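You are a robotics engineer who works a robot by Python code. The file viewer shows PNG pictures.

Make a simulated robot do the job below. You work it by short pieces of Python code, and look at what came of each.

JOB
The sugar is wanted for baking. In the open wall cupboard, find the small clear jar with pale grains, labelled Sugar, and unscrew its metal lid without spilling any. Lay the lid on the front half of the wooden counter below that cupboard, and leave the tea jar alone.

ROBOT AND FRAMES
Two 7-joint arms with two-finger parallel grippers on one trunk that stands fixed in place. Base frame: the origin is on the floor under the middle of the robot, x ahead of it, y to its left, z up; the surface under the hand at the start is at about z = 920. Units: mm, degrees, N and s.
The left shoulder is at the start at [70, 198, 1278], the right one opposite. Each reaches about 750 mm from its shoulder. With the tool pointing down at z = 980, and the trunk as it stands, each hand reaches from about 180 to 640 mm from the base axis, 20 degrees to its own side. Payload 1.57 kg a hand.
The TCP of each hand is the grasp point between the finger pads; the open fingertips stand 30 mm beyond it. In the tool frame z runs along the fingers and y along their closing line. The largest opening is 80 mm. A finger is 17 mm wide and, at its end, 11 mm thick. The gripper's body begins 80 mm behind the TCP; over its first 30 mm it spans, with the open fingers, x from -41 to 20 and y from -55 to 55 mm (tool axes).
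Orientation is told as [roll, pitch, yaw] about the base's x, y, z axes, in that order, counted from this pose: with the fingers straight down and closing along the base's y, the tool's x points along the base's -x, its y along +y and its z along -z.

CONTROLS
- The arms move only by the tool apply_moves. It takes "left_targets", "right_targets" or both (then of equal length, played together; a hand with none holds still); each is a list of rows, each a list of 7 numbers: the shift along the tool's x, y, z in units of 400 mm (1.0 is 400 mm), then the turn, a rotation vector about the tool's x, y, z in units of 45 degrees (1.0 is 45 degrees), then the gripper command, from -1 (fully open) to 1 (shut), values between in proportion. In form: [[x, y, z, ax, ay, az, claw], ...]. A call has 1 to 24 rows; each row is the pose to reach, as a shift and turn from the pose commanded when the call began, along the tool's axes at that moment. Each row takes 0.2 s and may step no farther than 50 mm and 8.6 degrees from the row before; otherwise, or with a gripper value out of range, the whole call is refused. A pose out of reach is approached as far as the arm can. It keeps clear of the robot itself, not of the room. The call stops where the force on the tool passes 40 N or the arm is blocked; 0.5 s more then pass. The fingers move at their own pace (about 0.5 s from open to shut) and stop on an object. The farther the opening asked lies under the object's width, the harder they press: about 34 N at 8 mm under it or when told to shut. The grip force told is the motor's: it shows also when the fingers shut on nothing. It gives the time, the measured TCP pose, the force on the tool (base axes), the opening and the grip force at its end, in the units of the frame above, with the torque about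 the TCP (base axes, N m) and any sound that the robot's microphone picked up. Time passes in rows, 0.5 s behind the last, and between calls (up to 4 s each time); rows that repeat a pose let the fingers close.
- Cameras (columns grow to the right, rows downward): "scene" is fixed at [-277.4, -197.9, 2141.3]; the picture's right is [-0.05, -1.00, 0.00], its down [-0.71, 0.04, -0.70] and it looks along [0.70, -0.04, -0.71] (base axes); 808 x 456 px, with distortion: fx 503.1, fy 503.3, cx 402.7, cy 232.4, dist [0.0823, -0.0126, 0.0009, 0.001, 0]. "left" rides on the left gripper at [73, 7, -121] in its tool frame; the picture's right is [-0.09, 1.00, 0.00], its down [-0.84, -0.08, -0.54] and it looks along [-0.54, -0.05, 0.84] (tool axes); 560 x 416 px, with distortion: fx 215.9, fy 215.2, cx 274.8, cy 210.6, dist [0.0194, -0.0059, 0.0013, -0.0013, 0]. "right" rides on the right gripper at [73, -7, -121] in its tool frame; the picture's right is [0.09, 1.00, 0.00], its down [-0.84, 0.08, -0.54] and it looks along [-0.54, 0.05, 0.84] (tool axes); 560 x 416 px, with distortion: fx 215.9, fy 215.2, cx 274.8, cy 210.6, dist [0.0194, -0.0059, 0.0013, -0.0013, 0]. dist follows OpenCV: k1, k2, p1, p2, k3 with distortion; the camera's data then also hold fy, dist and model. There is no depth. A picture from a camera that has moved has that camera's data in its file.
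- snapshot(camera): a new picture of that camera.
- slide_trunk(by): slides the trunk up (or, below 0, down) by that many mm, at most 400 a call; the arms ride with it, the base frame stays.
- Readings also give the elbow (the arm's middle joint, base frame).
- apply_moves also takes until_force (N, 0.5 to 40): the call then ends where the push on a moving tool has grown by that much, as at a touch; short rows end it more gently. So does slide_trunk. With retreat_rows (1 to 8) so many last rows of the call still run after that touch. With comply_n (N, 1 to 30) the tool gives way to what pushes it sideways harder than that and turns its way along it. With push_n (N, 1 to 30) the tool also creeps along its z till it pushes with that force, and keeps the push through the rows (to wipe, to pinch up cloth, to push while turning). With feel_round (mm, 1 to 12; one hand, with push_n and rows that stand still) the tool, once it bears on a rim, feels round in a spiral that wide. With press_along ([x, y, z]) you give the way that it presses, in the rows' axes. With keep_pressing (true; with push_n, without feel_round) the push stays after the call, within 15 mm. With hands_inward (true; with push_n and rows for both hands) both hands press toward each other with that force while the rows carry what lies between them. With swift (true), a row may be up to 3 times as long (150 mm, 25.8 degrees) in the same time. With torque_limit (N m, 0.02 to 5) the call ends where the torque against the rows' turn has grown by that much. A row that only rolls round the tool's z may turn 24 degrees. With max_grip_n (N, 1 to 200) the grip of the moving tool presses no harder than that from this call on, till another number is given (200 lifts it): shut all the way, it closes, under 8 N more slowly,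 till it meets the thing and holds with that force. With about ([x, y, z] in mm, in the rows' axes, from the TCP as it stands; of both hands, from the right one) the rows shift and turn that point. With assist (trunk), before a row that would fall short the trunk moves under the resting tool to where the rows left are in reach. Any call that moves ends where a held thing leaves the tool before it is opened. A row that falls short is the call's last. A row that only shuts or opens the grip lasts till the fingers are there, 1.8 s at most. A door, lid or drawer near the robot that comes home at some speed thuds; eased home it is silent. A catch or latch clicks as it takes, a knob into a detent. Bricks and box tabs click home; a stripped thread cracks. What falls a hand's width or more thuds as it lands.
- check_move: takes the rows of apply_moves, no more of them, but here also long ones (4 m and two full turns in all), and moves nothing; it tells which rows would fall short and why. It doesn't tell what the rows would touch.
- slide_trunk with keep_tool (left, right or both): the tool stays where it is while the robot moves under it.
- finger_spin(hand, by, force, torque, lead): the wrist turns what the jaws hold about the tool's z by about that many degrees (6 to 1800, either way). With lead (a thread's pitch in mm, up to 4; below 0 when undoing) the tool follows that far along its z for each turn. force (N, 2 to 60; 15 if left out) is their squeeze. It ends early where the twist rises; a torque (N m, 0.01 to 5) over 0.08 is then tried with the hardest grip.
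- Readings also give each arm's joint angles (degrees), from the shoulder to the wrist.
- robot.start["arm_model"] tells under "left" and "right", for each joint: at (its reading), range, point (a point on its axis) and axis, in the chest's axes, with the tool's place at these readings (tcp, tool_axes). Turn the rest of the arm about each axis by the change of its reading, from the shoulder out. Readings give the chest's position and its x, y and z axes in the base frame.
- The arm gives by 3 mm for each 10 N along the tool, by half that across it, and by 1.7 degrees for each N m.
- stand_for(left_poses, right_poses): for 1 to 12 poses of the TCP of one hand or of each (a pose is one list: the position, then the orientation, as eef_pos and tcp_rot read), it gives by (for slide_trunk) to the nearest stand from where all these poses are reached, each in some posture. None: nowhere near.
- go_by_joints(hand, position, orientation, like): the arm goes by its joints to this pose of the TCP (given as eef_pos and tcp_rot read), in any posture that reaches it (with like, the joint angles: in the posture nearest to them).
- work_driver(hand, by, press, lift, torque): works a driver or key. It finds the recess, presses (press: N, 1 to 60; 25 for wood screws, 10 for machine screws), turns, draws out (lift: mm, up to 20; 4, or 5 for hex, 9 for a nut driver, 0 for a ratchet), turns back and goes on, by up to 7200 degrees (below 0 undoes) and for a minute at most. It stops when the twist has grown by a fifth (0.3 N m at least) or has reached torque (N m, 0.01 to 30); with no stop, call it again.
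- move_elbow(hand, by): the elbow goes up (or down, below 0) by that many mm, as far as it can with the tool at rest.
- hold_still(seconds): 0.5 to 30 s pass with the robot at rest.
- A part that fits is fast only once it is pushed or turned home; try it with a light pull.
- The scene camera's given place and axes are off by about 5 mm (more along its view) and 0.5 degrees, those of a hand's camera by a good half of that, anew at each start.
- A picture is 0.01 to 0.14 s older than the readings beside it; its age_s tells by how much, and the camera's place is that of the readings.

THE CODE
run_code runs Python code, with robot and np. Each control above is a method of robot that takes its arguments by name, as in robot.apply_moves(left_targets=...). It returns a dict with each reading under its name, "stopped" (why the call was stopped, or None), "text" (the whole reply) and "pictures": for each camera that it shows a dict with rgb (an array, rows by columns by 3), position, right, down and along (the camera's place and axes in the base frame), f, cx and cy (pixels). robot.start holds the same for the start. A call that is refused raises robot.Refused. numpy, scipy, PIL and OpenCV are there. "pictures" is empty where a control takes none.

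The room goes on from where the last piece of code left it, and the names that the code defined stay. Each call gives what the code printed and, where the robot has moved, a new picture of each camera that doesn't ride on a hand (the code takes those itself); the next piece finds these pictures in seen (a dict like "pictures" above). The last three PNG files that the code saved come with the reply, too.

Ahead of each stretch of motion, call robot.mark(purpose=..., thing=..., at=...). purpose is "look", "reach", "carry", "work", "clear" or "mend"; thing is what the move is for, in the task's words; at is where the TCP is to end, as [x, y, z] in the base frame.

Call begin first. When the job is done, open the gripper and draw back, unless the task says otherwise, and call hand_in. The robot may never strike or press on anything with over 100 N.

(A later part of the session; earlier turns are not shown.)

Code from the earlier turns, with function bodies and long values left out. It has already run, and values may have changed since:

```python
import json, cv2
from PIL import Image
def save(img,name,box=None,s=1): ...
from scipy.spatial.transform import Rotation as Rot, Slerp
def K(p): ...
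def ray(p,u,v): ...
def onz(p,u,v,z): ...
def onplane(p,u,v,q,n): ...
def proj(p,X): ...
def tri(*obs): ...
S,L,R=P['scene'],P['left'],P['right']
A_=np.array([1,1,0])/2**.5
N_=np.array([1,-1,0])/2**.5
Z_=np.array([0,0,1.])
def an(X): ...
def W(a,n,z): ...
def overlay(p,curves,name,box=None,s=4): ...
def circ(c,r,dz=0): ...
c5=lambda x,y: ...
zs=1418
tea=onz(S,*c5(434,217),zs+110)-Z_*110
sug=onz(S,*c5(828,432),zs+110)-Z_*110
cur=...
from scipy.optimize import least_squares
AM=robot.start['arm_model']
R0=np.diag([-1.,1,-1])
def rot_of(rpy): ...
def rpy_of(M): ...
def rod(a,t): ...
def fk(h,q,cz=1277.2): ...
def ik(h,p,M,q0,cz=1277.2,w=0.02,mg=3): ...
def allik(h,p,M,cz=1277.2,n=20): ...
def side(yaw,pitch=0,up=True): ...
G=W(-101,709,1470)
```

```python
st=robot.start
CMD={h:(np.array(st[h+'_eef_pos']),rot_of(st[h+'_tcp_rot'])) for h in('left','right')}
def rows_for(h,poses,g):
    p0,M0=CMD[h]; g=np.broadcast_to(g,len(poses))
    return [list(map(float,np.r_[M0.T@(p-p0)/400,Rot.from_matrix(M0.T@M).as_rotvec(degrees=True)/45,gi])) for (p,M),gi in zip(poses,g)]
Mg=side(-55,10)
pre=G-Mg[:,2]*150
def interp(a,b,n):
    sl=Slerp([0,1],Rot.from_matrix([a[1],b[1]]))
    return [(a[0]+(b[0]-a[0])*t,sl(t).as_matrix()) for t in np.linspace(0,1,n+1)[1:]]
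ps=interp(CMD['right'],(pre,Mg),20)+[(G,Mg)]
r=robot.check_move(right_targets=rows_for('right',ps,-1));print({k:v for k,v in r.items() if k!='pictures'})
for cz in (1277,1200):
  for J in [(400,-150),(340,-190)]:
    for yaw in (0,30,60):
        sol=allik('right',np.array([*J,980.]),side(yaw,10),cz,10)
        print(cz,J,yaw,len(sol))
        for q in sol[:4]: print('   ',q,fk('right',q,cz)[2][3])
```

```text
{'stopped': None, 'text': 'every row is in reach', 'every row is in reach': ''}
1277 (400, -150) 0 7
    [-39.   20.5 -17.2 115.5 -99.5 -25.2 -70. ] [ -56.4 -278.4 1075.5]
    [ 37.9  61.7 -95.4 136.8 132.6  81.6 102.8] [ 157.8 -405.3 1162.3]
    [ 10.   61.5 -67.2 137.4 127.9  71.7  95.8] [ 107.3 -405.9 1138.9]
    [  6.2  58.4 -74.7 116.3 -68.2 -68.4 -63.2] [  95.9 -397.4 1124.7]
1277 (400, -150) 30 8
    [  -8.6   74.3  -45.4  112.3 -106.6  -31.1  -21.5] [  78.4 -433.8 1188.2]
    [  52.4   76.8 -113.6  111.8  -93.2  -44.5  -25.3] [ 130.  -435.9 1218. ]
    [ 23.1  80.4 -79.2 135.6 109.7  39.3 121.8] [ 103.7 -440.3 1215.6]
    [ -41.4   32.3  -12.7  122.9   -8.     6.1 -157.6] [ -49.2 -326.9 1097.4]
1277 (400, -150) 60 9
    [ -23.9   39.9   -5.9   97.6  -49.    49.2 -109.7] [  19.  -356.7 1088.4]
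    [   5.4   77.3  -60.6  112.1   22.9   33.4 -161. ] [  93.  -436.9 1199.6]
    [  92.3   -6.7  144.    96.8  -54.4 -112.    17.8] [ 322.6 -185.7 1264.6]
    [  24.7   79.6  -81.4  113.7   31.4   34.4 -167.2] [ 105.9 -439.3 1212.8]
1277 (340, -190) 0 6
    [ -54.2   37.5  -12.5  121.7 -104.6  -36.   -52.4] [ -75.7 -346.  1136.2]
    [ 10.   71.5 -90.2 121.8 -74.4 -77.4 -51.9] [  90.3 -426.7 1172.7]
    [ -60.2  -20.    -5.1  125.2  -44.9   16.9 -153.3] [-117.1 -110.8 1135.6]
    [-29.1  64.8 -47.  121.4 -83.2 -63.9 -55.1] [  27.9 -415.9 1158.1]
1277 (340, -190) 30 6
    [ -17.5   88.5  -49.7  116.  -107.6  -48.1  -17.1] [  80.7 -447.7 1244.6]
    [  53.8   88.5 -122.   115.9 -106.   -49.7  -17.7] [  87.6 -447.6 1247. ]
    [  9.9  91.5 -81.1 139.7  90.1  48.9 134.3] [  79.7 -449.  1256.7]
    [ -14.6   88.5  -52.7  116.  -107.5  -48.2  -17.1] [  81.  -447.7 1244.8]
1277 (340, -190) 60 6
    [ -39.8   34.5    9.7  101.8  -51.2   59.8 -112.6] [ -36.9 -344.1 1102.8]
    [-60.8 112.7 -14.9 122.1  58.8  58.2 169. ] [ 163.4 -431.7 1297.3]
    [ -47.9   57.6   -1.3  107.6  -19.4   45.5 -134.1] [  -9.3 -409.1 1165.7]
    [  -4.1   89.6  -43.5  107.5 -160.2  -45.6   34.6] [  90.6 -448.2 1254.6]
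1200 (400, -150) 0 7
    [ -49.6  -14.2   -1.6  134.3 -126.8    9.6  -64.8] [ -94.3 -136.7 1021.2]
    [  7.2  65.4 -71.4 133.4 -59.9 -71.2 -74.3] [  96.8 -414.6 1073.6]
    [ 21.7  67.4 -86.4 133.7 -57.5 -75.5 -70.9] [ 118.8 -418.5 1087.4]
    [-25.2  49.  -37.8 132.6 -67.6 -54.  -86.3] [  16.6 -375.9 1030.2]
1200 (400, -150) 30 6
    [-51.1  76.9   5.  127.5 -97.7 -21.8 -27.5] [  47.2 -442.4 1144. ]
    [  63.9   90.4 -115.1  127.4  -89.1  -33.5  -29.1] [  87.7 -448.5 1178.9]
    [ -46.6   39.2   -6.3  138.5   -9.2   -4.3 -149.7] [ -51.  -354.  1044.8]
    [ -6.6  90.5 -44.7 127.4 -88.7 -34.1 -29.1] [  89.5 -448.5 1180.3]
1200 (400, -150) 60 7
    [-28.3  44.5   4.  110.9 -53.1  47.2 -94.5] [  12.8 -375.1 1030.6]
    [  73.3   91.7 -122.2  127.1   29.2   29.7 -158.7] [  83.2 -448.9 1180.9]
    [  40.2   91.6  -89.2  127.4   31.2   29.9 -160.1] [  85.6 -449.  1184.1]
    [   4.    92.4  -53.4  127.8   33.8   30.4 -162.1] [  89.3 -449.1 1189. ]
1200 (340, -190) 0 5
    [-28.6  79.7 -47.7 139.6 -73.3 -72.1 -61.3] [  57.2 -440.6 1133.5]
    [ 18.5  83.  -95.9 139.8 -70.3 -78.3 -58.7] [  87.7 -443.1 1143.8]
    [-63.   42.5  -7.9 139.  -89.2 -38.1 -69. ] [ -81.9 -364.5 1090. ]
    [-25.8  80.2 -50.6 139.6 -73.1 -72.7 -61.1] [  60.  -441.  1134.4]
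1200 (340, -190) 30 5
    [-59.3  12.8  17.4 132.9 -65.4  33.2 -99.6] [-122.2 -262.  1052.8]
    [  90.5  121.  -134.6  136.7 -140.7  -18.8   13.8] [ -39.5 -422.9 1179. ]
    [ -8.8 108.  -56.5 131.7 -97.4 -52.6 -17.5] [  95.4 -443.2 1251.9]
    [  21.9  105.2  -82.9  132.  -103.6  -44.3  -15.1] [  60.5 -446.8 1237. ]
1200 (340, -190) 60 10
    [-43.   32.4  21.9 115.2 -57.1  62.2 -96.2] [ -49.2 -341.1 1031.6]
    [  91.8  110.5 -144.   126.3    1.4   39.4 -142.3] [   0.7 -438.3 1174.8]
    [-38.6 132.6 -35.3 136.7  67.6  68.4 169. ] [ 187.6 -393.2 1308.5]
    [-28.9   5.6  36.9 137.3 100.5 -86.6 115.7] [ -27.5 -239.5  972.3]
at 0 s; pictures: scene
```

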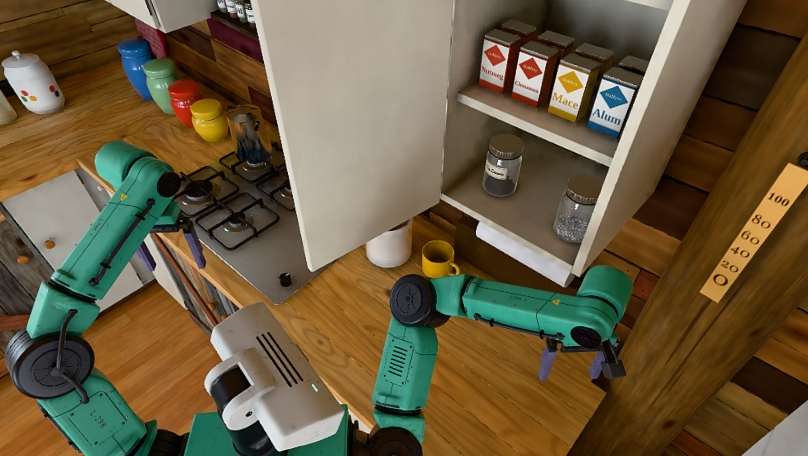

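```python
def track(h,poses,q,cz=1277.2,show=1):
    for i,(p,M) in enumerate(poses):
        q,e=ik(h,p,M,q,cz,w=.05);pts=fk(h,q,cz)[2]
        if show and (i%show==0 or i==len(poses)-1): print(i,q,round(e,1),'el',pts[3],'wr',pts[5],'tip',an(p+M[:,2]*30))
    return q
qR=np.array(st['right_joint angles'])
ps=interp(CMD['right'],(pre,Mg),20)+interp((pre,Mg),(G,Mg),4)
q=track('right',ps,qR,show=2)
out=G-side(-55)[:,2]*150+Z_*12
for yaw,mid in [(20,(np.array([440,-360,1250.]),side(-25,10))),(0,(np.array([440,-360,1250.]),side(-35,10))),(40,(np.array([420,-380,1250.]),side(-10,10)))]:
    end=(np.array([400,-180,980.]),side(yaw,10))
    ps2=interp((G,Mg),(out,Mg),3)+interp((out,Mg),mid,8)+interp(mid,end,8)
    print(yaw);track('right',ps2,q,show=3)
    allp=interp(CMD['right'],(pre,Mg),6)+[(G,Mg),(out,Mg)]+interp((out,Mg),mid,6)+interp(mid,end,6)
    print(robot.check_move(right_targets=rows_for('right',allp,-1))['text'])
```

```text
0 [123.7   4.8  53.3  98.5  49.1 107.2  52.2] 0.0 el [ 267.8 -241.6 1428.1] wr [ 192.9 -500.1 1552.1] tip [-235.9  496.8 1313. ]
2 [120.9  -3.   52.  102.1  49.4 101.5  45.5] 0.0 el [ 277.9 -207.1 1420.4] wr [ 220.  -460.5 1562.5] tip [-223.6  506.2 1329.9]
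4 [118.2 -10.6  50.6 106.   50.3  95.2  38.5] 0.0 el [ 283.2 -173.4 1410.4] wr [ 240.6 -421.  1567.5] tip [-210.6  516.2 1347.6]
6 [115.7 -18.   49.2 110.2  51.8  88.5  31. ] 0.0 el [ 283.7 -141.3 1399.2] wr [ 254.6 -383.4 1567.8] tip [-196.8  526.7 1366. ]
8 [106.8 -20.   41.6 115.3  60.   87.3  19.1] 0.0 el [ 296.4 -130.3 1366.9] wr [ 262.  -349.5 1564.2] tip [-182.   537.5 1385. ]
10 [ 98.6 -20.   34.4 120.3  69.5  87.1   7. ] 0.0 el [ 305.7 -127.8 1335.9] wr [ 263.5 -320.9 1557.9] tip [-166.   548.4 1404.3]
12 [ 92.9 -20.   29.8 124.9  79.   86.1  -4.6] 0.0 el [ 309.7 -126.  1313.3] wr [ 260.  -298.8 1550.3] tip [-148.8  559.1 1423.8]
14 [ 89.1 -20.   27.6 128.9  89.   85.  -16.5] 0.0 el [ 311.3 -125.1 1298.1] wr [ 252.6 -284.3 1542.6] tip [-130.5  569.5 1443.3]
16 [ 87.3 -20.   27.6 131.9  99.7  84.4 -29. ] 0.0 el [ 311.9 -125.1 1290.5] wr [ 242.6 -277.6 1536.4] tip [-111.1  579.3 1462.6]
18 [ 87.5 -20.   29.8 133.5 110.7  84.6 -42.1] 0.0 el [ 312.1 -126.  1290.9] wr [ 231.8 -278.8 1532.9] tip [ -90.9  588.4 1481.6]
20 [ 88.3 -16.6  37.7 129.1 122.2  81.5 -47.9] 0.0 el [ 316.7 -143.6 1291.9] wr [ 247.8 -312.6 1526. ] tip [ -86.9  629.  1484.3]
22 [ 88.9  -9.1  47.6 116.9 131.4  73.3 -45.7] 0.0 el [ 322.1 -179.4 1291. ] wr [ 290.1 -373.1 1512.9] tip [ -99.7  701.7 1471.3]
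23 [ 89.5  -4.8  51.3 109.4 134.5  68.9 -44.5] 0.0 el [ 322.7 -199.2 1292.3] wr [ 311.3 -403.3 1506.4] tip [-106.1  738.1 1464.8]
20
0 [ 87.9 -10.8  46.4 120.2 130.7  74.6 -46.3] 0.0 el [ 321.6 -171.7 1287.1] wr [ 282.6 -362.4 1510.4] tip [ -97.4  688.9 1468.8]
3 [ 72.9  -8.7  28.3 141.  131.   98.1 -42.6] 0.4 el [ 317.1 -173.9 1227.5] wr [ 226.7 -277.5 1489.9] tip [ -61.7  591.2 1447.8]
6 [ 50.5  11.7  28.5 141.  161.  111.6 -18.6] 29.5 el [ 274.4 -262.1 1142.1] wr [ 256.8 -277.  1435.2] tip [  -6.6  592.9 1360.8]
9 [ 42.5 -20.   39.  141.  161.   87.9 -35.1] 55.2 el [ 250.7 -129.8 1114. ] wr [ 298.4 -283.  1360.2] tip [  48.4  593.5 1273.8]
12 [-63.   67.2  49.8 141.  161.   40.2  92.1] 70.7 el [  11.1 -437.  1225.7] wr [ 266.2 -310.1 1153.4] tip [  96.6  552.1 1177.3]
15 [-50.8  42.7  24.3 141.  161.   15.6  65. ] 29.8 el [ -48.4 -376.3 1145.8] wr [ 220.1 -274.7 1082.7] tip [ 140.4  488.2 1076. ]
18 [-45.7  42.3   6.6 131.7 154.9   3.3  59.4] 0.0 el [ -39.3 -369.1 1129.2] wr [ 205.7 -250.7 1016.5] tip [182.3 422.6 974.8]
right hand would fall short: row 11, 12, 13, 14, 15, 16, 17, 18, 19, 20 (row 11: joint 4, 5, 6 at its end (1 is at the shoulder); short by 44.0 mm and 5.0 degrees; another posture of the arm reaches the last pose; with assist the robot looks for a place from which the rows are in reach)
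0
0 [ 87.9 -10.8  46.4 120.2 130.7  74.6 -46.3] 0.0 el [ 321.6 -171.7 1287.1] wr [ 282.6 -362.4 1510.4] tip [ -97.4  688.9 1468.8]
3 [ 73.1 -10.9  27.9 141.  128.4  95.6 -42.7] 0.4 el [ 316.2 -164.1 1228.6] wr [ 230.3 -274.7 1489.9] tip [ -62.4  591.1 1447.8]
6 [ 46.   19.6  23.5 141.  161.  112.   -7.9] 25.4 el [ 256.5 -292.7 1134.5] wr [ 269.3 -262.1 1426.6] tip [  -9.2  593.  1360.8]
9 [ 26.4  14.5  18.3 141.  161.   97.8   5.9] 45.6 el [ 202.4 -269.6 1074. ] wr [ 316.  -236.8 1343.1] tip [  44.   594.4 1273.8]
12 [  4.7  57.  -10.8 141.  161.   88.2  66.5] 64.5 el [ 110.8 -405.3 1139.2] wr [ 309.5 -193.  1182.1] tip [  90.8  554.8 1177.3]
15 [ 102.    54.6 -144.   141.   161.   103.   124. ] 34.8 el [ 231.3 -392.5 1288. ] wr [ 231.4 -187.9 1077. ] tip [ 134.   493.5 1076. ]
18 [  83.7   47.  -143.6  135.6  146.3   98.4  125.5] 0.0 el [ 250.8 -370.  1234.9] wr [ 193.2 -180.  1016.5] tip [176.5 431.  974.8]
right hand would fall short: row 11, 12, 13, 14, 15, 16, 17, 18, 19, 20 (row 11: joint 4, 5, 6 at its end (1 is at the shoulder); short by 35.0 mm and 3.0 degrees; another posture of the arm reaches the last pose; with assist the robot looks for a place from which the rows are in reach)
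40
0 [ 87.9 -10.8  46.4 120.2 130.7  74.6 -46.3] 0.0 el [ 321.6 -171.7 1287.1] wr [ 282.6 -362.4 1510.4] tip [ -97.4  688.9 1468.8]
3 [ 73.   -5.   29.5 141.  135.2 101.8 -42.9] 0.4 el [ 318.2 -190.2 1227.4] wr [ 219.  -284.3 1489.9] tip [ -64.3  591.3 1447.8]
6 [ 62.3  -1.4  42.3 141.  161.  111.7 -41.7] 33.3 el [ 303.1 -211.2 1179.1] wr [ 225.7 -320.5 1440.8] tip [ -16.9  592.3 1360.8]
9 [ 75.8 -20.   69.8 141.  161.  112.  -75.5] 55.4 el [ 310.5 -137.6 1226.6] wr [ 226.6 -375.7 1377.1] tip [  29.9  590.9 1273.8]
12 [ 113.6  -17.5  134.4  141.   161.   112.  -138.8] 40.0 el [ 303.3 -142.1 1356.9] wr [ 233.2 -383.2 1204.2] tip [  81.9  546.8 1177.3]
15 [ 109.   -20.   144.   141.   151.3  112.  -154.3] 40.6 el [ 306.3 -128.3 1334.1] wr [ 245.1 -353.5 1153.9] tip [ 134.9  480.4 1076. ]
18 [  88.5  -20.   144.   118.8  143.8  112.  -164. ] 60.4 el [ 311.5 -128.4 1248.2] wr [ 297.2 -346.7 1049.8] tip [185.  412.7 974.8]
right hand would fall short: row 10, 11, 12, 13, 14, 15, 16, 17, 18, 19, 20 (row 10: joint 4, 5, 6 at its end (1 is at the shoulder); short by 8.0 mm and 1.0 degrees; another posture of the arm reaches the last pose; with assist the robot looks for a place from which the rows are in reach)
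at 0 s; pictures: scene
```

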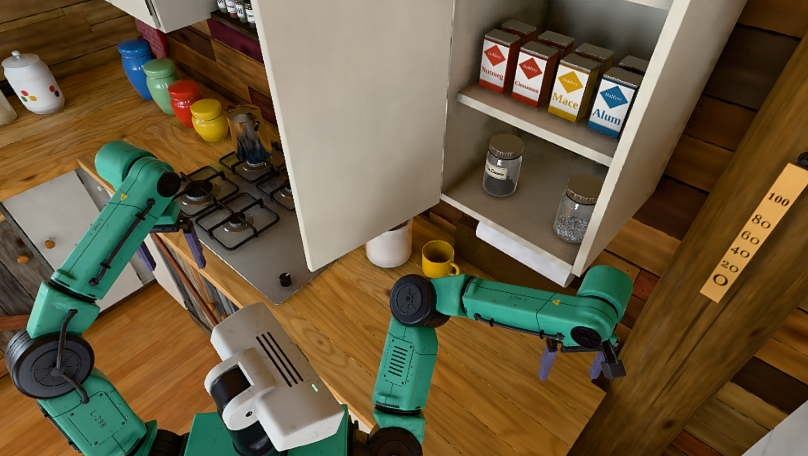

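```python
print('roll end',an(tri((S,480,226),(L,48,276))[0]),tri((S,480,226),(L,48,276))[1])
def jpath(h,qa,qb,cz=1277.2,n=24):
    F=[fk(h,qa+(qb-qa)*t,cz) for t in np.linspace(0,1,n+1)]
    Ln=sum(np.linalg.norm(F[i+1][0]-F[i][0]) for i in range(n))
    Rn=sum(np.degrees(Rot.from_matrix(F[i+1][1]@F[i][1].T).magnitude()) for i in range(n))
    return F,Ln,Rn
for yaw,pitch in [(-52,8)]:
    M=side(yaw,pitch);p=G-M[:,2]*145+Z_*5
    sol=allik('right',p,M,1277.2,120)
    res=[]
    for q in sol:
        F,Ln,Rn=jpath('right',qR,q)
        res.append((Ln,Rn,max(an(f[0]+30*f[1][:,2])[1] for f in F),q,F[-1][2][3]))
    for x in sorted(res,key=lambda x:x[0]): print(int(x[0]),int(x[1]),int(x[2]),x[3],x[4])
```

```text
roll end [ 186.9  847.2 1143. ] [7.9, 7.9]
260 146 608 [ 90.1 -20.   35.7 135.4 121.7  85.  -53.9] [ 312.1 -128.3 1300.1]
260 146 608 [ 90.1 -20.   35.7 135.4 121.7  85.  -53.9] [ 312.1 -128.3 1300.1]
260 146 608 [ 90.1 -20.   35.7 135.4 121.7  85.  -53.9] [ 312.1 -128.3 1300.1]
260 146 608 [ 90.1 -20.   35.7 135.4 121.7  85.  -53.9] [ 312.1 -128.3 1300.1]
260 146 608 [ 90.1 -20.   35.7 135.4 121.7  85.  -53.9] [ 312.1 -128.3 1300.1]
260 146 608 [ 90.1 -20.   35.7 135.4 121.7  85.  -53.9] [ 312.1 -128.3 1300.1]
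260 146 608 [ 90.1 -20.   35.7 135.4 121.7  85.  -53.9] [ 312.1 -128.3 1300. ]
262 146 607 [ 86.4 -13.1  32.5 135.  125.5  91.1 -50.5] [ 319.5 -156.3 1285. ]
273 146 606 [ 79.1   5.6  26.6 133.5 137.7 105.2 -39.7] [ 319.5 -235.3 1254.9]
280 147 605 [ 77.2  12.3  25.1 132.7 142.8 109.4 -35.2] [ 313.1 -263.2 1248.1]
287 147 605 [ 75.9  17.   24.1 132.1 146.7 112.  -31.7] [ 306.6 -282.4 1244.6]
287 147 605 [ 75.9  17.   24.1 132.1 146.7 112.  -31.7] [ 306.6 -282.4 1244.6]
287 147 605 [ 75.9  17.   24.1 132.1 146.7 112.  -31.7] [ 306.6 -282.4 1244.6]
287 147 605 [ 75.9  17.   24.1 132.1 146.7 112.  -31.7] [ 306.6 -282.4 1244.5]
287 147 605 [ 75.9  17.   24.1 132.1 146.7 112.  -31.6] [ 306.6 -282.5 1244.5]
287 147 605 [ 75.9  17.   24.1 132.1 146.7 112.  -31.6] [ 306.6 -282.5 1244.5]
287 147 605 [ 75.9  17.   24.1 132.1 146.7 112.  -31.6] [ 306.6 -282.5 1244.5]
738 293 595 [ -39.    92.7  108.3  117.3 -140.   108.7   35. ] [  89.  -446.8 1312.2]
740 292 595 [ -32.8   92.7  101.9  117.3 -139.8  108.6   35.2] [  88.  -446.7 1312.8]
747 290 595 [ -21.5   92.7   90.4  117.2 -139.3  108.3   35.6] [  86.1 -446.7 1314. ]
752 289 595 [ -16.8   92.8   85.6  117.2 -139.1  108.1   35.7] [  85.3 -446.7 1314.4]
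782 284 595 [   4.1   93.3   64.1  117.  -138.1  107.4   36.6] [  81.1 -446.4 1317. ]
813 234 608 [ 93.  -20.   26.6 113.7 -67.5 -82.9 146.8] [ 309.1 -124.7 1314.5]
813 234 608 [ 93.  -20.   26.6 113.7 -67.5 -82.9 146.8] [ 309.1 -124.7 1314.6]
813 234 608 [ 93.  -20.   26.6 113.7 -67.5 -82.9 146.8] [ 309.2 -124.7 1314.5]
813 234 608 [ 93.  -20.   26.6 113.6 -67.5 -82.9 146.8] [ 309.1 -124.7 1314.6]
814 234 608 [ 92.9 -19.9  26.5 113.7 -67.4 -83.  146.9] [ 309.3 -125.2 1314.3]
820 235 608 [ 92.1 -18.5  25.4 113.8 -66.4 -84.2 147.5] [ 311.3 -130.3 1311. ]
823 236 608 [ 91.6 -17.8  24.8 113.8 -65.8 -84.9 147.8] [ 312.4 -133.2 1309.3]
841 277 595 [  28.1   95.3   38.8  116.6 -135.8  105.8   38.5] [  71.8 -445.6 1322.8]
859 242 608 [ 87.4  -9.9  19.1 114.5 -59.7 -91.8 151.6] [ 320.4 -164.5 1292.1]
865 243 608 [ 86.7  -8.5  18.2 114.6 -58.7 -93.  152.4] [ 321.3 -170.  1289.4]
895 274 595 [  42.6  100.3   21.6  116.  -131.4  102.4   42. ] [  53.7 -442.4 1334.8]
925 274 595 [  46.7  105.5   14.9  115.4 -127.4   98.9   45.1] [  36.7 -437.3 1346.8]
942 258 607 [  79.9    9.4    8.2  116.7  -43.8 -106.1  163.7] [ 318.7 -243.2 1261.1]
953 257 595 [  83.    83.   -10.8  118.3 -145.5  112.    30.3] [ 110.6 -445.8 1299.8]
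963 262 606 [  78.3   14.4    5.8  117.5  -39.3 -109.2  167.5] [ 313.8 -263.4 1255.6]
972 264 606 [  77.8   16.4    4.9  117.8  -37.5 -110.3  169. ] [ 311.4 -271.1 1253.7]
972 264 606 [  77.8   16.4    4.9  117.8  -37.5 -110.3  169. ] [ 311.4 -271.2 1253.7]
972 264 606 [  77.8   16.4    4.9  117.8  -37.5 -110.3  169. ] [ 311.4 -271.1 1253.8]
1056 283 595 [  47.9  132.9   -0.8  113.3 -108.4   77.8   57.1] [ -35.6 -381.8 1411. ]
1064 284 595 [  47.7  134.5   -1.5  113.3 -107.4   76.4   57.6] [ -38.8 -377.2 1414.7]
1076 381 600 [ -22.2   91.    72.9  132.6   36.9 -109.6 -123.3] [  91.1 -447.8 1302.7]
1088 380 600 [  -6.9   91.1   57.6  132.7   37.1 -109.5 -123.1] [  90.  -447.8 1303.3]
1104 287 595 [  46.5  142.5   -5.   113.  -102.2   69.6   59.6] [ -52.1 -352.4 1432.2]
1112 288 595 [  46.3  144.    -5.6  112.9 -101.3   68.3   59.9] [ -54.1 -347.5 1435.3]
1112 288 595 [  46.3  144.    -5.6  112.9 -101.3   68.3   59.9] [ -54.1 -347.5 1435.3]
1112 288 595 [  46.3  144.    -5.6  112.9 -101.3   68.3   59.9] [ -54.1 -347.5 1435.3]
1112 288 595 [  46.3  144.    -5.6  112.9 -101.3   68.3   60. ] [ -54.1 -347.5 1435.3]
1112 288 595 [  46.3  144.    -5.6  112.9 -101.3   68.3   60. ] [ -54.1 -347.5 1435.3]
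1112 288 595 [  46.3  144.    -5.6  112.9 -101.3   68.3   60. ] [ -54.1 -347.5 1435.3]
1112 288 595 [  46.3  144.    -5.6  112.9 -101.3   68.3   59.9] [ -54.1 -347.5 1435.3]
1112 288 595 [  46.3  144.    -5.6  112.9 -101.3   68.3   60. ] [ -54.1 -347.5 1435.2]
1112 288 595 [  46.3  144.    -5.6  112.9 -101.3   68.3   60. ] [ -54.1 -347.5 1435.2]
1112 288 595 [  46.3  144.    -5.6  112.9 -101.3   68.3   59.9] [ -54.1 -347.5 1435.3]
1112 288 595 [  46.3  144.    -5.6  112.9 -101.3   68.3   60. ] [ -54.1 -347.5 1435.2]
1126 379 600 [  11.4   91.3   39.2  132.7   37.5 -109.2 -122.8] [  88.3 -447.8 1304.1]
1131 379 599 [  13.3   91.4   37.2  132.7   37.5 -109.2 -122.7] [  88.1 -447.8 1304.3]
1142 378 599 [  16.7   91.5   33.8  132.7   37.6 -109.1 -122.6] [  87.7 -447.8 1304.6]
1257 374 595 [  45.1   93.8    4.8  133.1   39.5 -107.6 -120.9] [  78.1 -447.6 1309.8]
1262 373 595 [  46.    94.     3.8  133.1   39.7 -107.4 -120.7] [  77.2 -447.6 1310.3]
1290 372 595 [  50.1   95.8   -0.8  133.3   41.  -106.3 -119.6] [  70.6 -447.1 1314.2]
1294 372 595 [  50.8   96.1   -1.5  133.3   41.2 -106.1 -119.4] [  69.5 -447.  1314.8]
1309 371 595 [  52.5   97.6   -3.6  133.5   42.3 -105.2 -118.5] [  64.  -446.4 1317.9]
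1321 370 595 [  53.2   99.2   -4.7  133.6   43.5 -104.1 -117.4] [  58.1 -445.4 1321.8]
1325 370 595 [  53.4   99.7   -5.1  133.7   43.8 -103.9 -117.2] [  56.6 -445.2 1322.7]
1351 368 595 [  54.3  103.9   -7.1  134.1   46.6 -101.1 -114.7] [  41.8 -441.8 1332.4]
1400 363 595 [  54.3  113.2   -9.5  134.8   52.1  -94.4 -109.8] [  11.3 -429.9 1354.1]
1411 362 595 [  54.1  115.4   -9.9  134.9   53.3  -92.8 -108.7] [   4.6 -426.2 1359.3]
1481 355 595 [  52.   130.5  -12.2  135.6   60.6  -80.9 -102.2] [ -35.7 -392.4 1395.2]
1500 353 595 [  51.2  134.9  -12.9  135.8   62.5  -77.2 -100.5] [ -45.3 -379.9 1405.5]
1539 348 595 [ 49.4 144.  -14.4 136.1  66.1 -69.4 -97.2] [ -61.3 -350.9 1425.9]
1539 348 595 [ 49.4 144.  -14.4 136.1  66.1 -69.4 -97.2] [ -61.3 -350.9 1425.9]
1539 348 595 [ 49.4 144.  -14.4 136.1  66.1 -69.4 -97.2] [ -61.3 -350.9 1425.9]
1539 348 595 [ 49.4 144.  -14.4 136.1  66.1 -69.4 -97.2] [ -61.3 -350.9 1425.9]
1539 348 595 [ 49.4 144.  -14.4 136.1  66.1 -69.4 -97.2] [ -61.3 -350.9 1425.9]
1539 348 595 [ 49.4 144.  -14.4 136.1  66.  -69.4 -97.2] [ -61.3 -350.9 1425.9]
1612 363 595 [ 131.6   88.9  -80.7  132.6   36.5 -109.9 -123.6] [  92.8 -447.8 1301.7]
1684 361 595 [ 149.8   89.   -99.1  132.6   36.8 -109.7 -123.4] [  91.6 -447.8 1302.4]
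at 0 s; pictures: none, as the robot has not moved
```

```python
import time
def fkb(h,Q,cz):
    m=AM[h];n=len(Q);Rm=np.tile(np.eye(3),(n,1,1));t=np.zeros((n,3));pts=[];axs=[]
    for i in range(7):
        p=np.array(m['point'][i]);a=np.array(m['axis'][i]);a=a/np.linalg.norm(a)
        pts.append(Rm@p+t);axs.append(Rm@a)
        Ri=Rot.from_rotvec(np.radians(Q[:,i]-m['at'][i])[:,None]*a).as_matrix()
        t=t+np.einsum('nij,nj->ni',Rm,p-Ri@p);Rm=Rm@Ri
    off=np.array([4,-1,cz-1])
    return Rm@np.array(m['tcp'])+t+off,Rm@np.array(m['tool_axes']).T,np.array(pts)+off,np.array(axs)
def dbox(X,lo,hi):
    d=np.maximum(np.array(lo)-X,X-np.array(hi));return np.linalg.norm(np.maximum(d,0),axis=-1)+np.minimum(d.max(-1),0)
ANM=np.stack([A_,N_,Z_],1)
hinge=np.array([540,-318,0.]);dd=np.array([-0.566,0.824,0]);DM=np.stack([dd,[0.824,0.566,0],Z_],1)
def denv(X):
    Y=X@ANM
    return np.stack([dbox(Y,[-172,615,1390],[160,950,2200]),dbox((X-hinge)@DM,[0,-5,1390],[325,25,2200]),dbox(Y,[-295,302,0],[1500,950,920]),dbox(Y,[-130,790,1080],[200,950,1400]),np.hypot(X[...,0]-240,X[...,1]+830)-120],-1)
def plan(qs,cz,pitch,endxy,N=14,qe=None):
    u=side(0,pitch).T@Z_;rg=np.array(AM['right']['range'])+[4,-4];rg[4]=[-150,150]
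    qe=np.array([-39,20,-17,115,80,25,110.]) if qe is None else qe
    Q0=np.clip(qs+(qe-qs)*np.linspace(0,1,N+1)[1:,None],rg[:,0]+.1,rg[:,1]-.1)
    def f(x):
        Q=np.vstack([qs,x.reshape(N,7)]);p,M,pts,ax=fkb('right',Q,cz)
        r=[(np.diff(Q,axis=0)*[1,1,1,1,.7,.7,.7]).ravel(),np.diff(p,axis=0).ravel()*.5,np.diff(M[:,:,2],axis=0).ravel()*100,((M@u)[:,:2]*2000).ravel(),(p[-1]-[*endxy,980])*[1,1,10]]
        for X,rad in [(p+Z_*40,60),(p-Z_*30,0),(pts[5],85),(pts[3],85)]: r.append(np.maximum(rad-denv(X),0).ravel()*5)
        for X,rad in [(pts[5],80),(pts[3],70)]: r.append(np.maximum(rad-dbox(X,[-150,-130,0],[120,130,cz+60]),0)*5)
        return np.concatenate(r)
    s=least_squares(f,Q0.ravel(),bounds=(np.tile(rg[:,0],N),np.tile(rg[:,1],N)),max_nfev=60)
    Q=s.x.reshape(N,7);return Q,s.cost
pitch=10;Mg=side(-52,pitch);out=G-side(-52)[:,2]*150+Z_*12
qs,e=ik('right',out,Mg,np.array([90,-18,35,135,121,85,-54.]));print(qs,e)
PL={}
for cz in (1277,1170):
    t0=time.time();Q,c=plan(qs,cz,pitch,(390,-170));p,M,pts,ax=fkb('right',Q,cz);PL[cz]=(Q,p,M)
    print(cz,c,time.time()-t0)
    for i in range(len(Q)): print(Q[i],p[i],round(np.degrees(np.arctan2(M[i,1,2],M[i,0,2]))),pts[3][i])
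    track('right',list(zip(p,M)),qs,cz,2)
```

```text
[ 88.3 -20.   34.3 137.5 120.2  87.6 -53.8] 0.0006075056231008206
1277 4816.77282352579 2.6344099044799805
[ 75.6 -17.5  25.2 139.8 117.9  88.5 -42.1] [ 349.8 -435.2 1463.1] -57 [ 312.4 -134.9 1241. ]
[ 64.5 -13.9  17.2 140.  114.2  89.5 -29.6] [ 366.  -419.  1441.1] -63 [ 304.1 -146.6 1195.7]
[ 54.6 -10.3  10.5 140.  110.4  91.3 -18.1] [ 380.7 -404.2 1411.7] -67 [ 289.  -159.1 1156.2]
[ 45.4  -6.8   5.4 140.  107.8  93.5  -7.7] [ 393.3 -391.6 1376.8] -71 [ 268.5 -171.4 1122.4]
[ 36.8  -3.5   1.9 140.  107.1  95.4   1.8] [ 404.3 -382.5 1338.2] -72 [ 244.  -184.1 1093.9]
[ 28.3  -1.9  -3.4 140.  105.   97.1  11.3] [ 413.6 -362.  1296.3] -73 [ 214.9 -188.5 1070.1]
[ 20.8  -0.7  -8.8 140.  103.1  98.7  19.7] [ 418.  -339.  1257.2] -72 [ 186.5 -191.5 1052.9]
[ 13.6   0.7 -14.  139.6 101.8  99.7  27.9] [ 419.4 -316.1 1217.5] -71 [ 157.4 -195.  1040.2]
[  7.3   2.  -19.  138.1 100.6 100.1  36.3] [ 419.2 -293.3 1177.5] -69 [ 130.2 -198.3 1032. ]
[  1.8   2.9 -23.6 135.6  99.3  99.7  44.6] [ 417.3 -270.4 1137.4] -67 [ 105.5 -200.  1027.4]
[ -2.9   3.3 -27.7 132.   97.9  98.8  52.8] [ 413.7 -247.2 1097.4] -64 [  84.4 -200.  1025.4]
[ -6.3   3.7 -31.7 127.2  96.8  98.1  60.8] [ 408.1 -223.8 1057.8] -62 [  68.3 -200.  1025.2]
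[ -8.6   4.  -35.6 121.5  96.   97.6  68.7] [ 400.7 -200.6 1018.7] -59 [  57.4 -200.1 1025.5]
[ -9.6   4.4 -39.5 114.8  95.7  97.5  76.3] [ 391.6 -177.9  980.1] -56 [  51.8 -200.  1025.9]
0 [ 76.5 -20.   26.1 139.9 116.7  86.2 -43. ] 0.0 el [ 310.1 -124.6 1245.6] wr [ 238.6 -260.8 1499.6] tip [ -66.8  583.9 1457.9]
2 [ 56.  -20.   13.  140.3 105.9  82.8 -20.5] 0.0 el [ 283.5 -119.  1166.7] wr [ 301.2 -213.4 1448.2] tip [ -27.9  582.4 1406.5]
4 [ 37.1 -20.    5.4 140.3  99.3  80.8  -1. ] 0.0 el [ 236.3 -115.6 1105.4] wr [ 341.9 -185.3 1374.7] tip [   1.8  582.5 1333. ]
6 [ 17.7 -19.6  -5.3 140.2  93.9  81.6  17.5] 0.0 el [ 170.1 -112.4 1061.8] wr [ 354.2 -142.3 1293.6] tip [  42.4  561.6 1252. ]
8 [  1.1 -16.7 -15.2 138.3  90.8  82.4  34.8] 0.0 el [ 103.7 -119.8 1039.9] wr [ 344.3 -100.5 1214. ] tip [  77.1  530.9 1172.3]
10 [-10.6 -12.7 -22.9 132.1  88.4  83.   52. ] 0.0 el [  53.  -133.3 1034.5] wr [ 324.   -60.9 1133.9] tip [ 108.   495.2 1092.2]
12 [-17.1  -9.4 -29.  121.5  86.   83.4  68.4] 0.0 el [  23.7 -144.5 1035.8] wr [ 294.7  -23.  1055.1] tip [ 134.2  453.8 1013.4]
13 [-18.7  -8.4 -31.6 114.8  84.9  83.6  76.2] 0.0 el [  16.3 -147.9 1036.6] wr [ 277.    -5.7 1016.6] tip [145.3 431.6 974.9]
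1170 15158.343473822748 2.7758872509002686
[ 76.3 -19.   26.  139.9 121.3  90.8 -43.9] [ 363.5 -421.5 1356.8] -52 [ 311.2 -128.7 1137.3]
[ 65.9 -18.9  19.3 140.  121.4  90.5 -33.6] [ 395.2 -392.4 1335.6] -52 [ 301.1 -126.1 1096. ]
[ 55.9 -18.7  15.2 140.  123.7  88.7 -24.8] [ 426.4 -370.2 1305.7] -51 [ 284.9 -125.3 1058.1]
[ 46.3 -18.4  11.3 140.  125.9  86.3 -16.6] [ 453.1 -346.9 1272.1] -49 [ 263.5 -124.7 1024.6]
[ 37.2 -18.1   7.5 139.6 128.   83.   -9. ] [ 476.5 -322.9 1236.5] -46 [ 238.4 -124.3  996.5]
[ 29.  -18.    4.2 138.1 129.4  78.5  -1.8] [ 498.5 -298.4 1199.6] -43 [ 212.1 -123.4  974.9]
[ 22.2 -15.8   1.  135.5 131.3  74.5   5.7] [ 519.2 -274.5 1161.5] -40 [ 188.9 -131.1  957.6]
[  2.2   0.3  -2.7 140.  143.5  69.1  22.1] [ 506.5 -249.4 1072.1] -32 [ 109.7 -198.8  921. ]
[ -3.1   4.   -7.  140.  144.1  65.6  27.4] [ 503.3 -217.9 1044. ] -26 [  86.5 -212.5  919. ]
[ -8.    8.2 -10.7 140.  145.3  61.2  32.1] [ 496.4 -187.2 1017.3] -20 [  64.9 -229.3  920.1]
[-12.4  13.2 -13.6 140.  147.   55.9  36.2] [ 485.8 -157.7  992.4] -13 [  46.1 -249.2  924.7]
[-16.4  18.5 -16.2 140.  148.5  50.1  39.8] [ 471.  -129.2  969.7] -6 [  30.4 -270.6  932.3]
[-19.8  24.2 -18.4 140.  150.   43.6  42.9] [ 452.5 -102.1  949.8] 2 [  18.6 -292.9  942.7]
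[-52.5  69.4  30.2 140.  128.1 -10.6 114.3] [ 419.8 -157.2  979.5] 47 [  27.1 -437.3 1104.9]
0 [ 76.7 -20.   26.4 139.9 120.7  89.9 -44.3] 0.0 el [ 310.2 -124.7 1139.1] wr [ 236.  -258.7 1393.3] tip [ -44.6  584.4 1351.6]
2 [ 56.1 -20.   15.6 140.1 123.1  87.7 -25.3] 0.0 el [ 283.9 -120.1 1059.7] wr [ 295.  -210.5 1342.1] tip [  36.8  592.7 1300.5]
4 [ 37.2 -20.    8.  139.6 127.2  81.5  -9.9] 0.0 el [ 236.9 -116.8  998.4] wr [ 333.4 -173.7 1272.9] tip [ 108.   594.8 1231.3]
6 [ 21.8 -19.7   2.  135.6 130.   71.6   3.6] 0.0 el [ 185.4 -115.3  961.2] wr [ 361.6 -140.6 1198.1] tip [ 175.4  590.6 1156.3]
8 [ -7.5 -12.2  -2.9 140.1 143.2  54.1  15. ] 0.0 el [  68.2 -144.5  924. ] wr [ 318.1 -125.9 1080.4] tip [ 211.2  538.  1038.8]
10 [-19.2  -4.3  -7.7 139.4 150.2  43.3  19.3] 0.0 el [  16.5 -176.2  925.3] wr [ 284.6 -110.1 1028.8] tip [247.6 480.2 987.2]
12 [-27.5   8.6 -10.7 138.3 159.5  32.1  22.2] 0.0 el [ -17.8 -230.8  936.9] wr [ 245.7 -109.9  986. ] tip [269.4 412.3 944.7]
13 [-60.5  76.2  39.7 134.8 161.  -11.   86.9] 0.4 el [  45.4 -445.4 1130. ] wr [ 278.5 -308.4 1014.5] tip [215.2 407.  974.4]
at 0 s; pictures: none, as the robot has not moved
```

```python
def down(yaw): return rot_of([0,0,yaw])
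def ikz(h,p,q0,cz,mg=2):
    rg=np.array(AM[h]['range'])+[mg,-mg];q0=np.clip(q0,rg[:,0]+.1,rg[:,1]-.1)
    def f(q):
        P_,M_,_=fk(h,q,cz);return np.r_[P_-p,(M_[:,2]+Z_)*2000,.01*(q-q0)]
    s=least_squares(f,q0,bounds=(rg[:,0],rg[:,1]),max_nfev=80);return s.x,np.linalg.norm(s.fun[:6])
rs=np.random.RandomState(1);rg=np.array(AM['left']['range'])
for cz in (1277,1200):
  for a,n,z in [(60,380,952),(110,380,952),(150,380,952),(200,380,952),(150,380,1056),(200,380,1056),(250,390,1056)]:
    b=sorted([ikz('left',W(a,n,z),rs.uniform(rg[:,0],rg[:,1]),cz) for i in range(6)],key=lambda x:x[1])[0]
    print(cz,(a,n,z),W(a,n,z),b[0],round(b[1],1),fk('left',b[0],cz)[2][3])
for a,n in [(60,380),(110,380),(150,380),(200,380)]:
    print(a,n,[robot.stand_for(left_poses=[[*map(float,W(a,n,952)),0,0,y]])['text'] for y in (-90,0)])
```

```text
1277 (60, 380, 952) [ 311.1 -226.3  952. ] [ 65.3 -21.  -95.4  77.   66.8 -88.5  41.1] 14.7 [ 273.8   82.8 1181. ]
1277 (110, 380, 952) [ 346.5 -190.9  952. ] [ 69.6 -17.  -96.2  76.1  71.2 -85.4 -73. ] 0.0 [ 287.3   98.7 1193.6]
1277 (150, 380, 952) [ 374.8 -162.6  952. ] [  74.4  -14.4  -93.6   52.2 -102.2   81.1   13.4] 0.0 [ 297.9  109.3 1211.7]
1277 (200, 380, 952) [ 410.1 -127.3  952. ] [  87.   -10.8 -113.4   53.   -78.2   70.2  -94.4] 0.0 [ 311.5  126.3 1253.2]
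1277 (150, 380, 1056) [ 374.8 -162.6 1056. ] [ 102.5  -14.4 -109.9   59.2  -67.2   77.2  -99.7] 0.0 [ 303.6  110.7 1318.5]
1277 (200, 380, 1056) [ 410.1 -127.3 1056. ] [ 78.5  -4.2 -81.6  85.3  77.7 -98.2 164. ] 0.0 [ 314.9  152.3 1231.4]
1277 (250, 390, 1056) [ 452.5  -99.  1056. ] [  61.2  -10.   -60.5   76.8   51.4 -112.6   41.9] 0.0 [ 290.5  130.9 1172.3]
1200 (60, 380, 952) [ 311.1 -226.3  952. ] [ 81.3 -21.  -91.8  82.   81.9 -90.1  29. ] 12.0 [ 292.5   82.8 1165.3]
1200 (110, 380, 952) [ 346.5 -190.9  952. ] [ 86.3 -16.  -94.5  82.2  87.  -86.1 102. ] 0.0 [ 303.8  102.8 1182.7]
1200 (150, 380, 952) [ 374.8 -162.6  952. ] [  98.5  -12.1 -103.9   84.1  100.3  -75.5  -86.8] 0.0 [ 308.8  119.7 1228.7]
1200 (200, 380, 952) [ 410.1 -127.3  952. ] [  53.5  -13.4  -63.2   81.1   45.4 -113.  -162.4] 0.0 [ 270.3  116.3 1068.5]
1200 (150, 380, 1056) [ 374.8 -162.6 1056. ] [  78.2  -18.4  -57.5   58.  -120.7  113.   -64.9] 0.0 [ 299.7   97.  1167.7]
1200 (200, 380, 1056) [ 410.1 -127.3 1056. ] [  78.3   -9.2  -66.7   83.2   74.5 -113.  -111.9] 0.0 [ 311.6  133.1 1161.4]
1200 (250, 390, 1056) [ 452.5  -99.  1056. ] [ 95.   -1.5 -82.9  77.9  93.6 -97.9 122.4] 0.0 [ 319.5  164.  1225. ]
60 380 ['by: None', 'by: None']
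110 380 ['by: -100.0', 'by: -100.0']
150 380 ['by: -100.0', 'by: -100.0']
200 380 ['by: -100.0', 'by: -100.0']
at 0 s; pictures: scene
```

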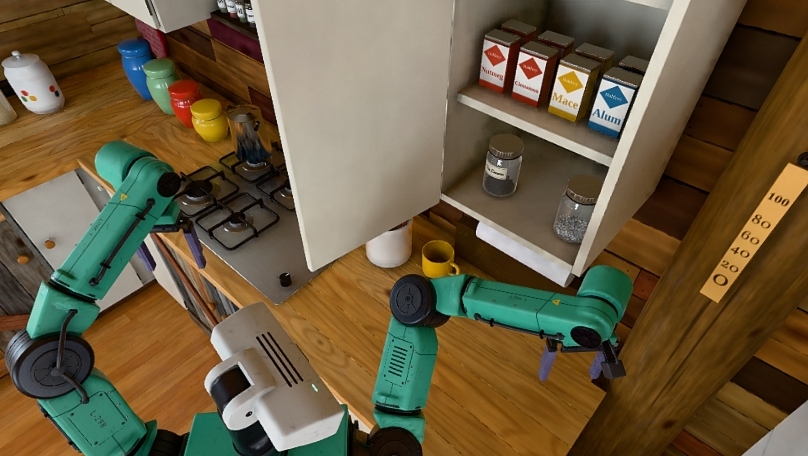

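```python
LAST={}
def show(r,hs=('left','right')):
    LAST.update({k:v for k,v in r.items() if k!='pictures'})
    print('t',r.get('clock'),'stopped:',r['stopped'],{k:v for k,v in r.items() if 'sound' in k or 'heard' in k},'chest',r.get('chest position'))
    for h in hs: print(h,*[f"{k}={r.get(h+'_'+k)}" for k in('eef_pos','tcp_rot','ft_force','moment','finger_gap','gripper_force','joint angles','elbow')])
def meas(h): return np.array(LAST[h+'_eef_pos']),rot_of(LAST[h+'_tcp_rot'])
def ease(n,k=3):
    v=np.minimum(np.minimum(np.arange(1,n+1),np.arange(n,0,-1)),k).astype(float);return np.cumsum(v)/v.sum()
def line(a,b,n,k=3):
    sl=Slerp([0,1],Rot.from_matrix([a[1],b[1]]))
    return [(a[0]+(b[0]-a[0])*t,sl(min(t,1)).as_matrix()) for t in ease(n,k)]
def go(left=None,right=None,gl=-1,gr=-1,check=True,**kw):
    a={}
    if left:a['left_targets']=rows_for('left',left,gl)
    if right:a['right_targets']=rows_for('right',right,gr)
    if check:
        t=robot.check_move(**a)['text']
        if 'every row is in reach' not in t: print('NOT MOVED:',t);return None
    r=robot.apply_moves(**a,**kw);hs=[h for h,x in(('left',left),('right',right)) if x];show(r,hs)
    for h,x in(('left',left),('right',right)):
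        if x:
            m=meas(h);print(' err',m[0]-x[-1][0],Rot.from_matrix(m[1]@x[-1][1].T).as_rotvec(degrees=True))
            CMD[h]=x[-1] if not r['stopped'] else m
    return r
def snap(c,n=3):
    ps=[robot.snapshot(camera=c)['pictures'][c] for i in range(n)];p=dict(ps[-1]);p['rgb']=np.mean([x['rgb'] for x in ps],0).astype(np.uint8);return p
def clear(h,poses,q,cz=1277.2):
    o=[]
    for p,M in poses:
        q,e=ik(h,p,M,q,cz,w=.05);_,_,pts,ax=fkb(h,q[None],cz);pts=pts[:,0];ax=ax[:,0]
        f=pts[4]+ax[4]*np.dot(pts[5]-pts[4],ax[4])
        seg=lambda a,b:a+(b-a)*np.linspace(0,1,8)[:,None]
        o.append([e]+[denv(X).min() for X in(pts[3],seg(pts[4],f),pts[5],p+M@[73,0,-121],p+M@[0,50,30],p+M@[0,-50,30])])
    o=np.array(o);print('ik err',o[:,0].max().round(1),'min clearance elbow,forearm,wrist,cam,tips',o[:,1:].min(0),'q',q);return o,q
Mg=side(-52,10);pre=G-side(-52)[:,2]*152+Z_*15
ps=line(CMD['right'],(pre,Mg),21)
o,q=clear('right',ps,qR)
if o[:,1:4].min()>80:
    robot.mark(purpose='reach',thing='sugar jar',at=[float(x) for x in G])
    r=go(right=ps)
    if r:
        R1=snap('right');save(R1['rgb'],'a.png',None,2.5)
```

```text
ik err 0.0 min clearance elbow,forearm,wrist,cam,tips [ 92.5 122.9 132.3 153.9  33.6  20.4] q [ 88.6 -19.7  33.7 137.2 119.7  88.2 -53.6]
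t 4.7 stopped: None {} chest [0.7, 0.6, 1277.5]
right eef_pos=[338.0, -452.1, 1484.7] tcp_rot=[-0.2, 80.0, 127.9] ft_force=[0.0, 0.1, -0.8] moment=[0.03, 0.02, 0.02] finger_gap=80.2 gripper_force=0.0 joint angles=[84.0, -9.9, 29.7, 136.8, 125.5, 97.0, -49.1] elbow=[318.8, -165.8, 1276.0]
 err [ 1.7  0.9 -0.3] [ 0.  -0.   0.1]
at 5 s; pictures: scene, a.png
```

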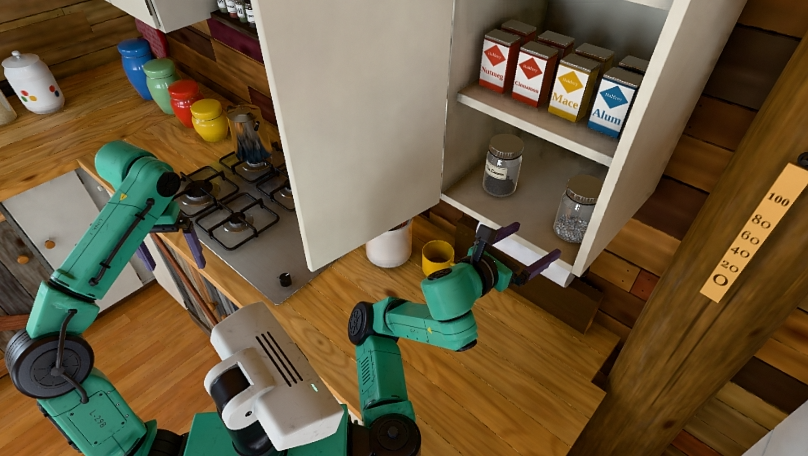

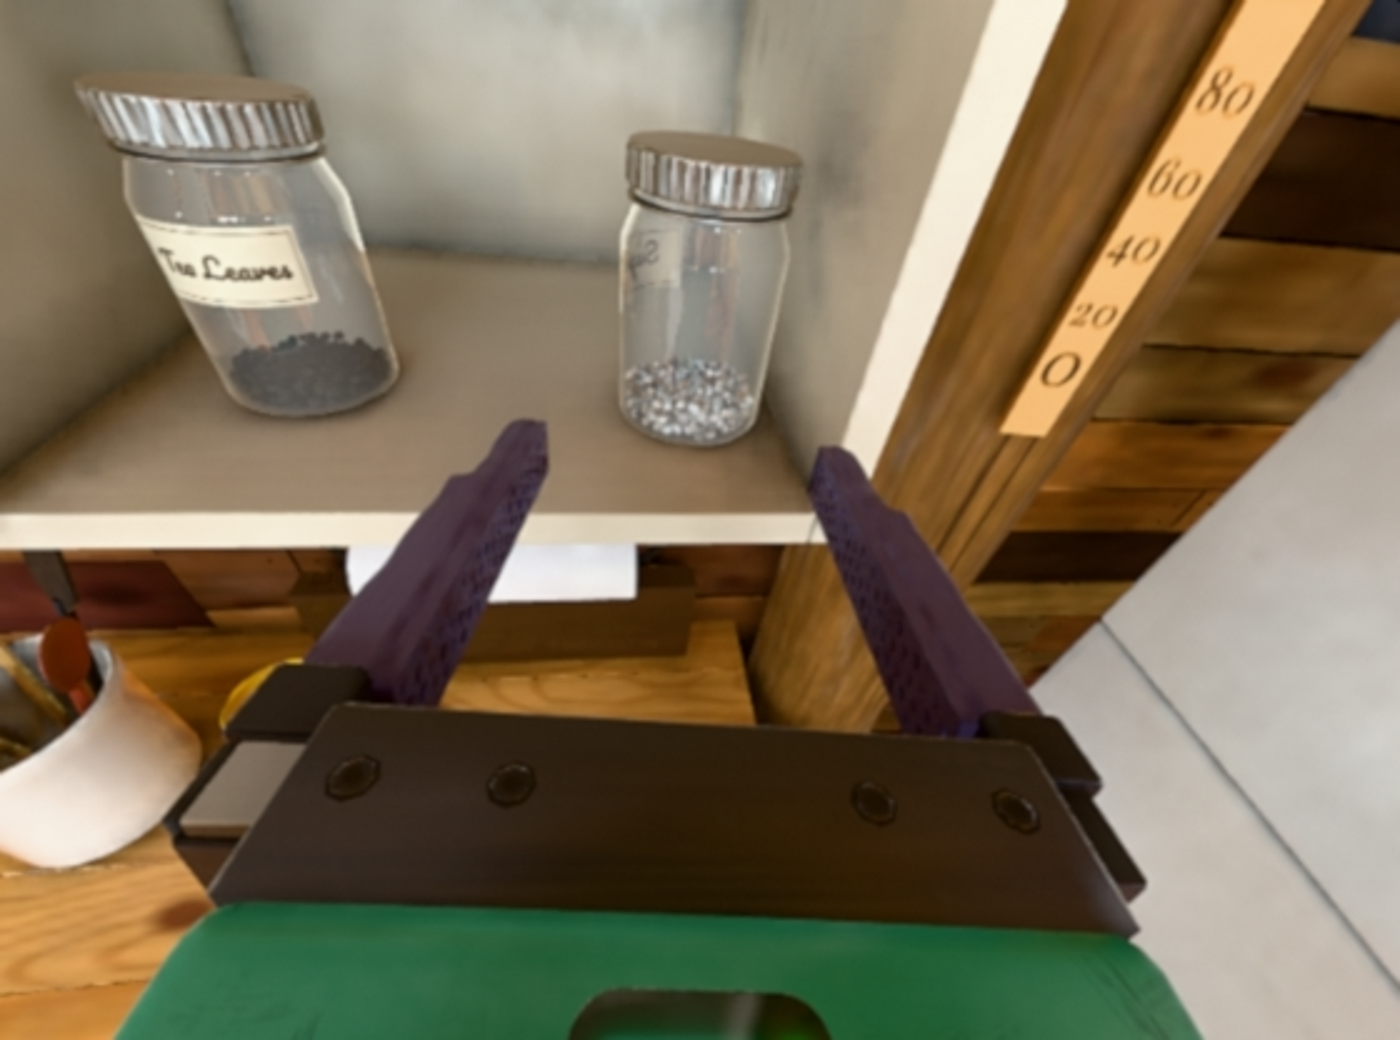

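```python
S1=snap('scene')
print({k:v for k,v in R1.items() if k!='rgb'})
save(R1['rgb'],'a.png',(190,30,390,230),6)
save(S1['rgb'],'b.png',(460,160,620,300),7)
c25=lambda x,y:((x+.5)/2.5-.5,(y+.5)/2.5-.5)
for nm,a,b in [('sugar top',c25(716,149),c5(828,434)),('sugar base',c25(688,400),c5(760,650)),('tea top',c25(195,86),c5(434,217)),('corner',c25(815,513),c5(762,830))]:
    X,e=tri((R1,*a),(S1,*b));print(nm,X,an(X),e)
```

```text
{'position': array([ 275.4, -365.4, 1578.8]), 'right': array([-0.8, -0.6,  0.1]), 'down': array([-0.5,  0.5, -0.7]), 'along': array([ 0.4, -0.6, -0.7]), 'f': 215.9, 'cx': 274.8, 'cy': 210.6, 'fy': 215.2, 'dist': array([ 0., -0.,  0., -0.,  0.]), 'model': 'radial', 'age_s': 0.031}
sugar top [ 414.7 -562.2 1544.7] [-104.3  690.7 1544.7] [3.2, 3.2]
sugar base [ 417.4 -565.8 1435.1] [-104.9  695.3 1435.1] [5.8, 5.8]
tea top [ 545.8 -445.1 1548.6] [  71.3  700.7 1548.6] [0.6, 0.6]
corner [ 331.3 -546.4 1424.5] [-152.2  620.6 1424.5] [4.2, 4.2]
at 5 s; pictures: a.png, b.png
```

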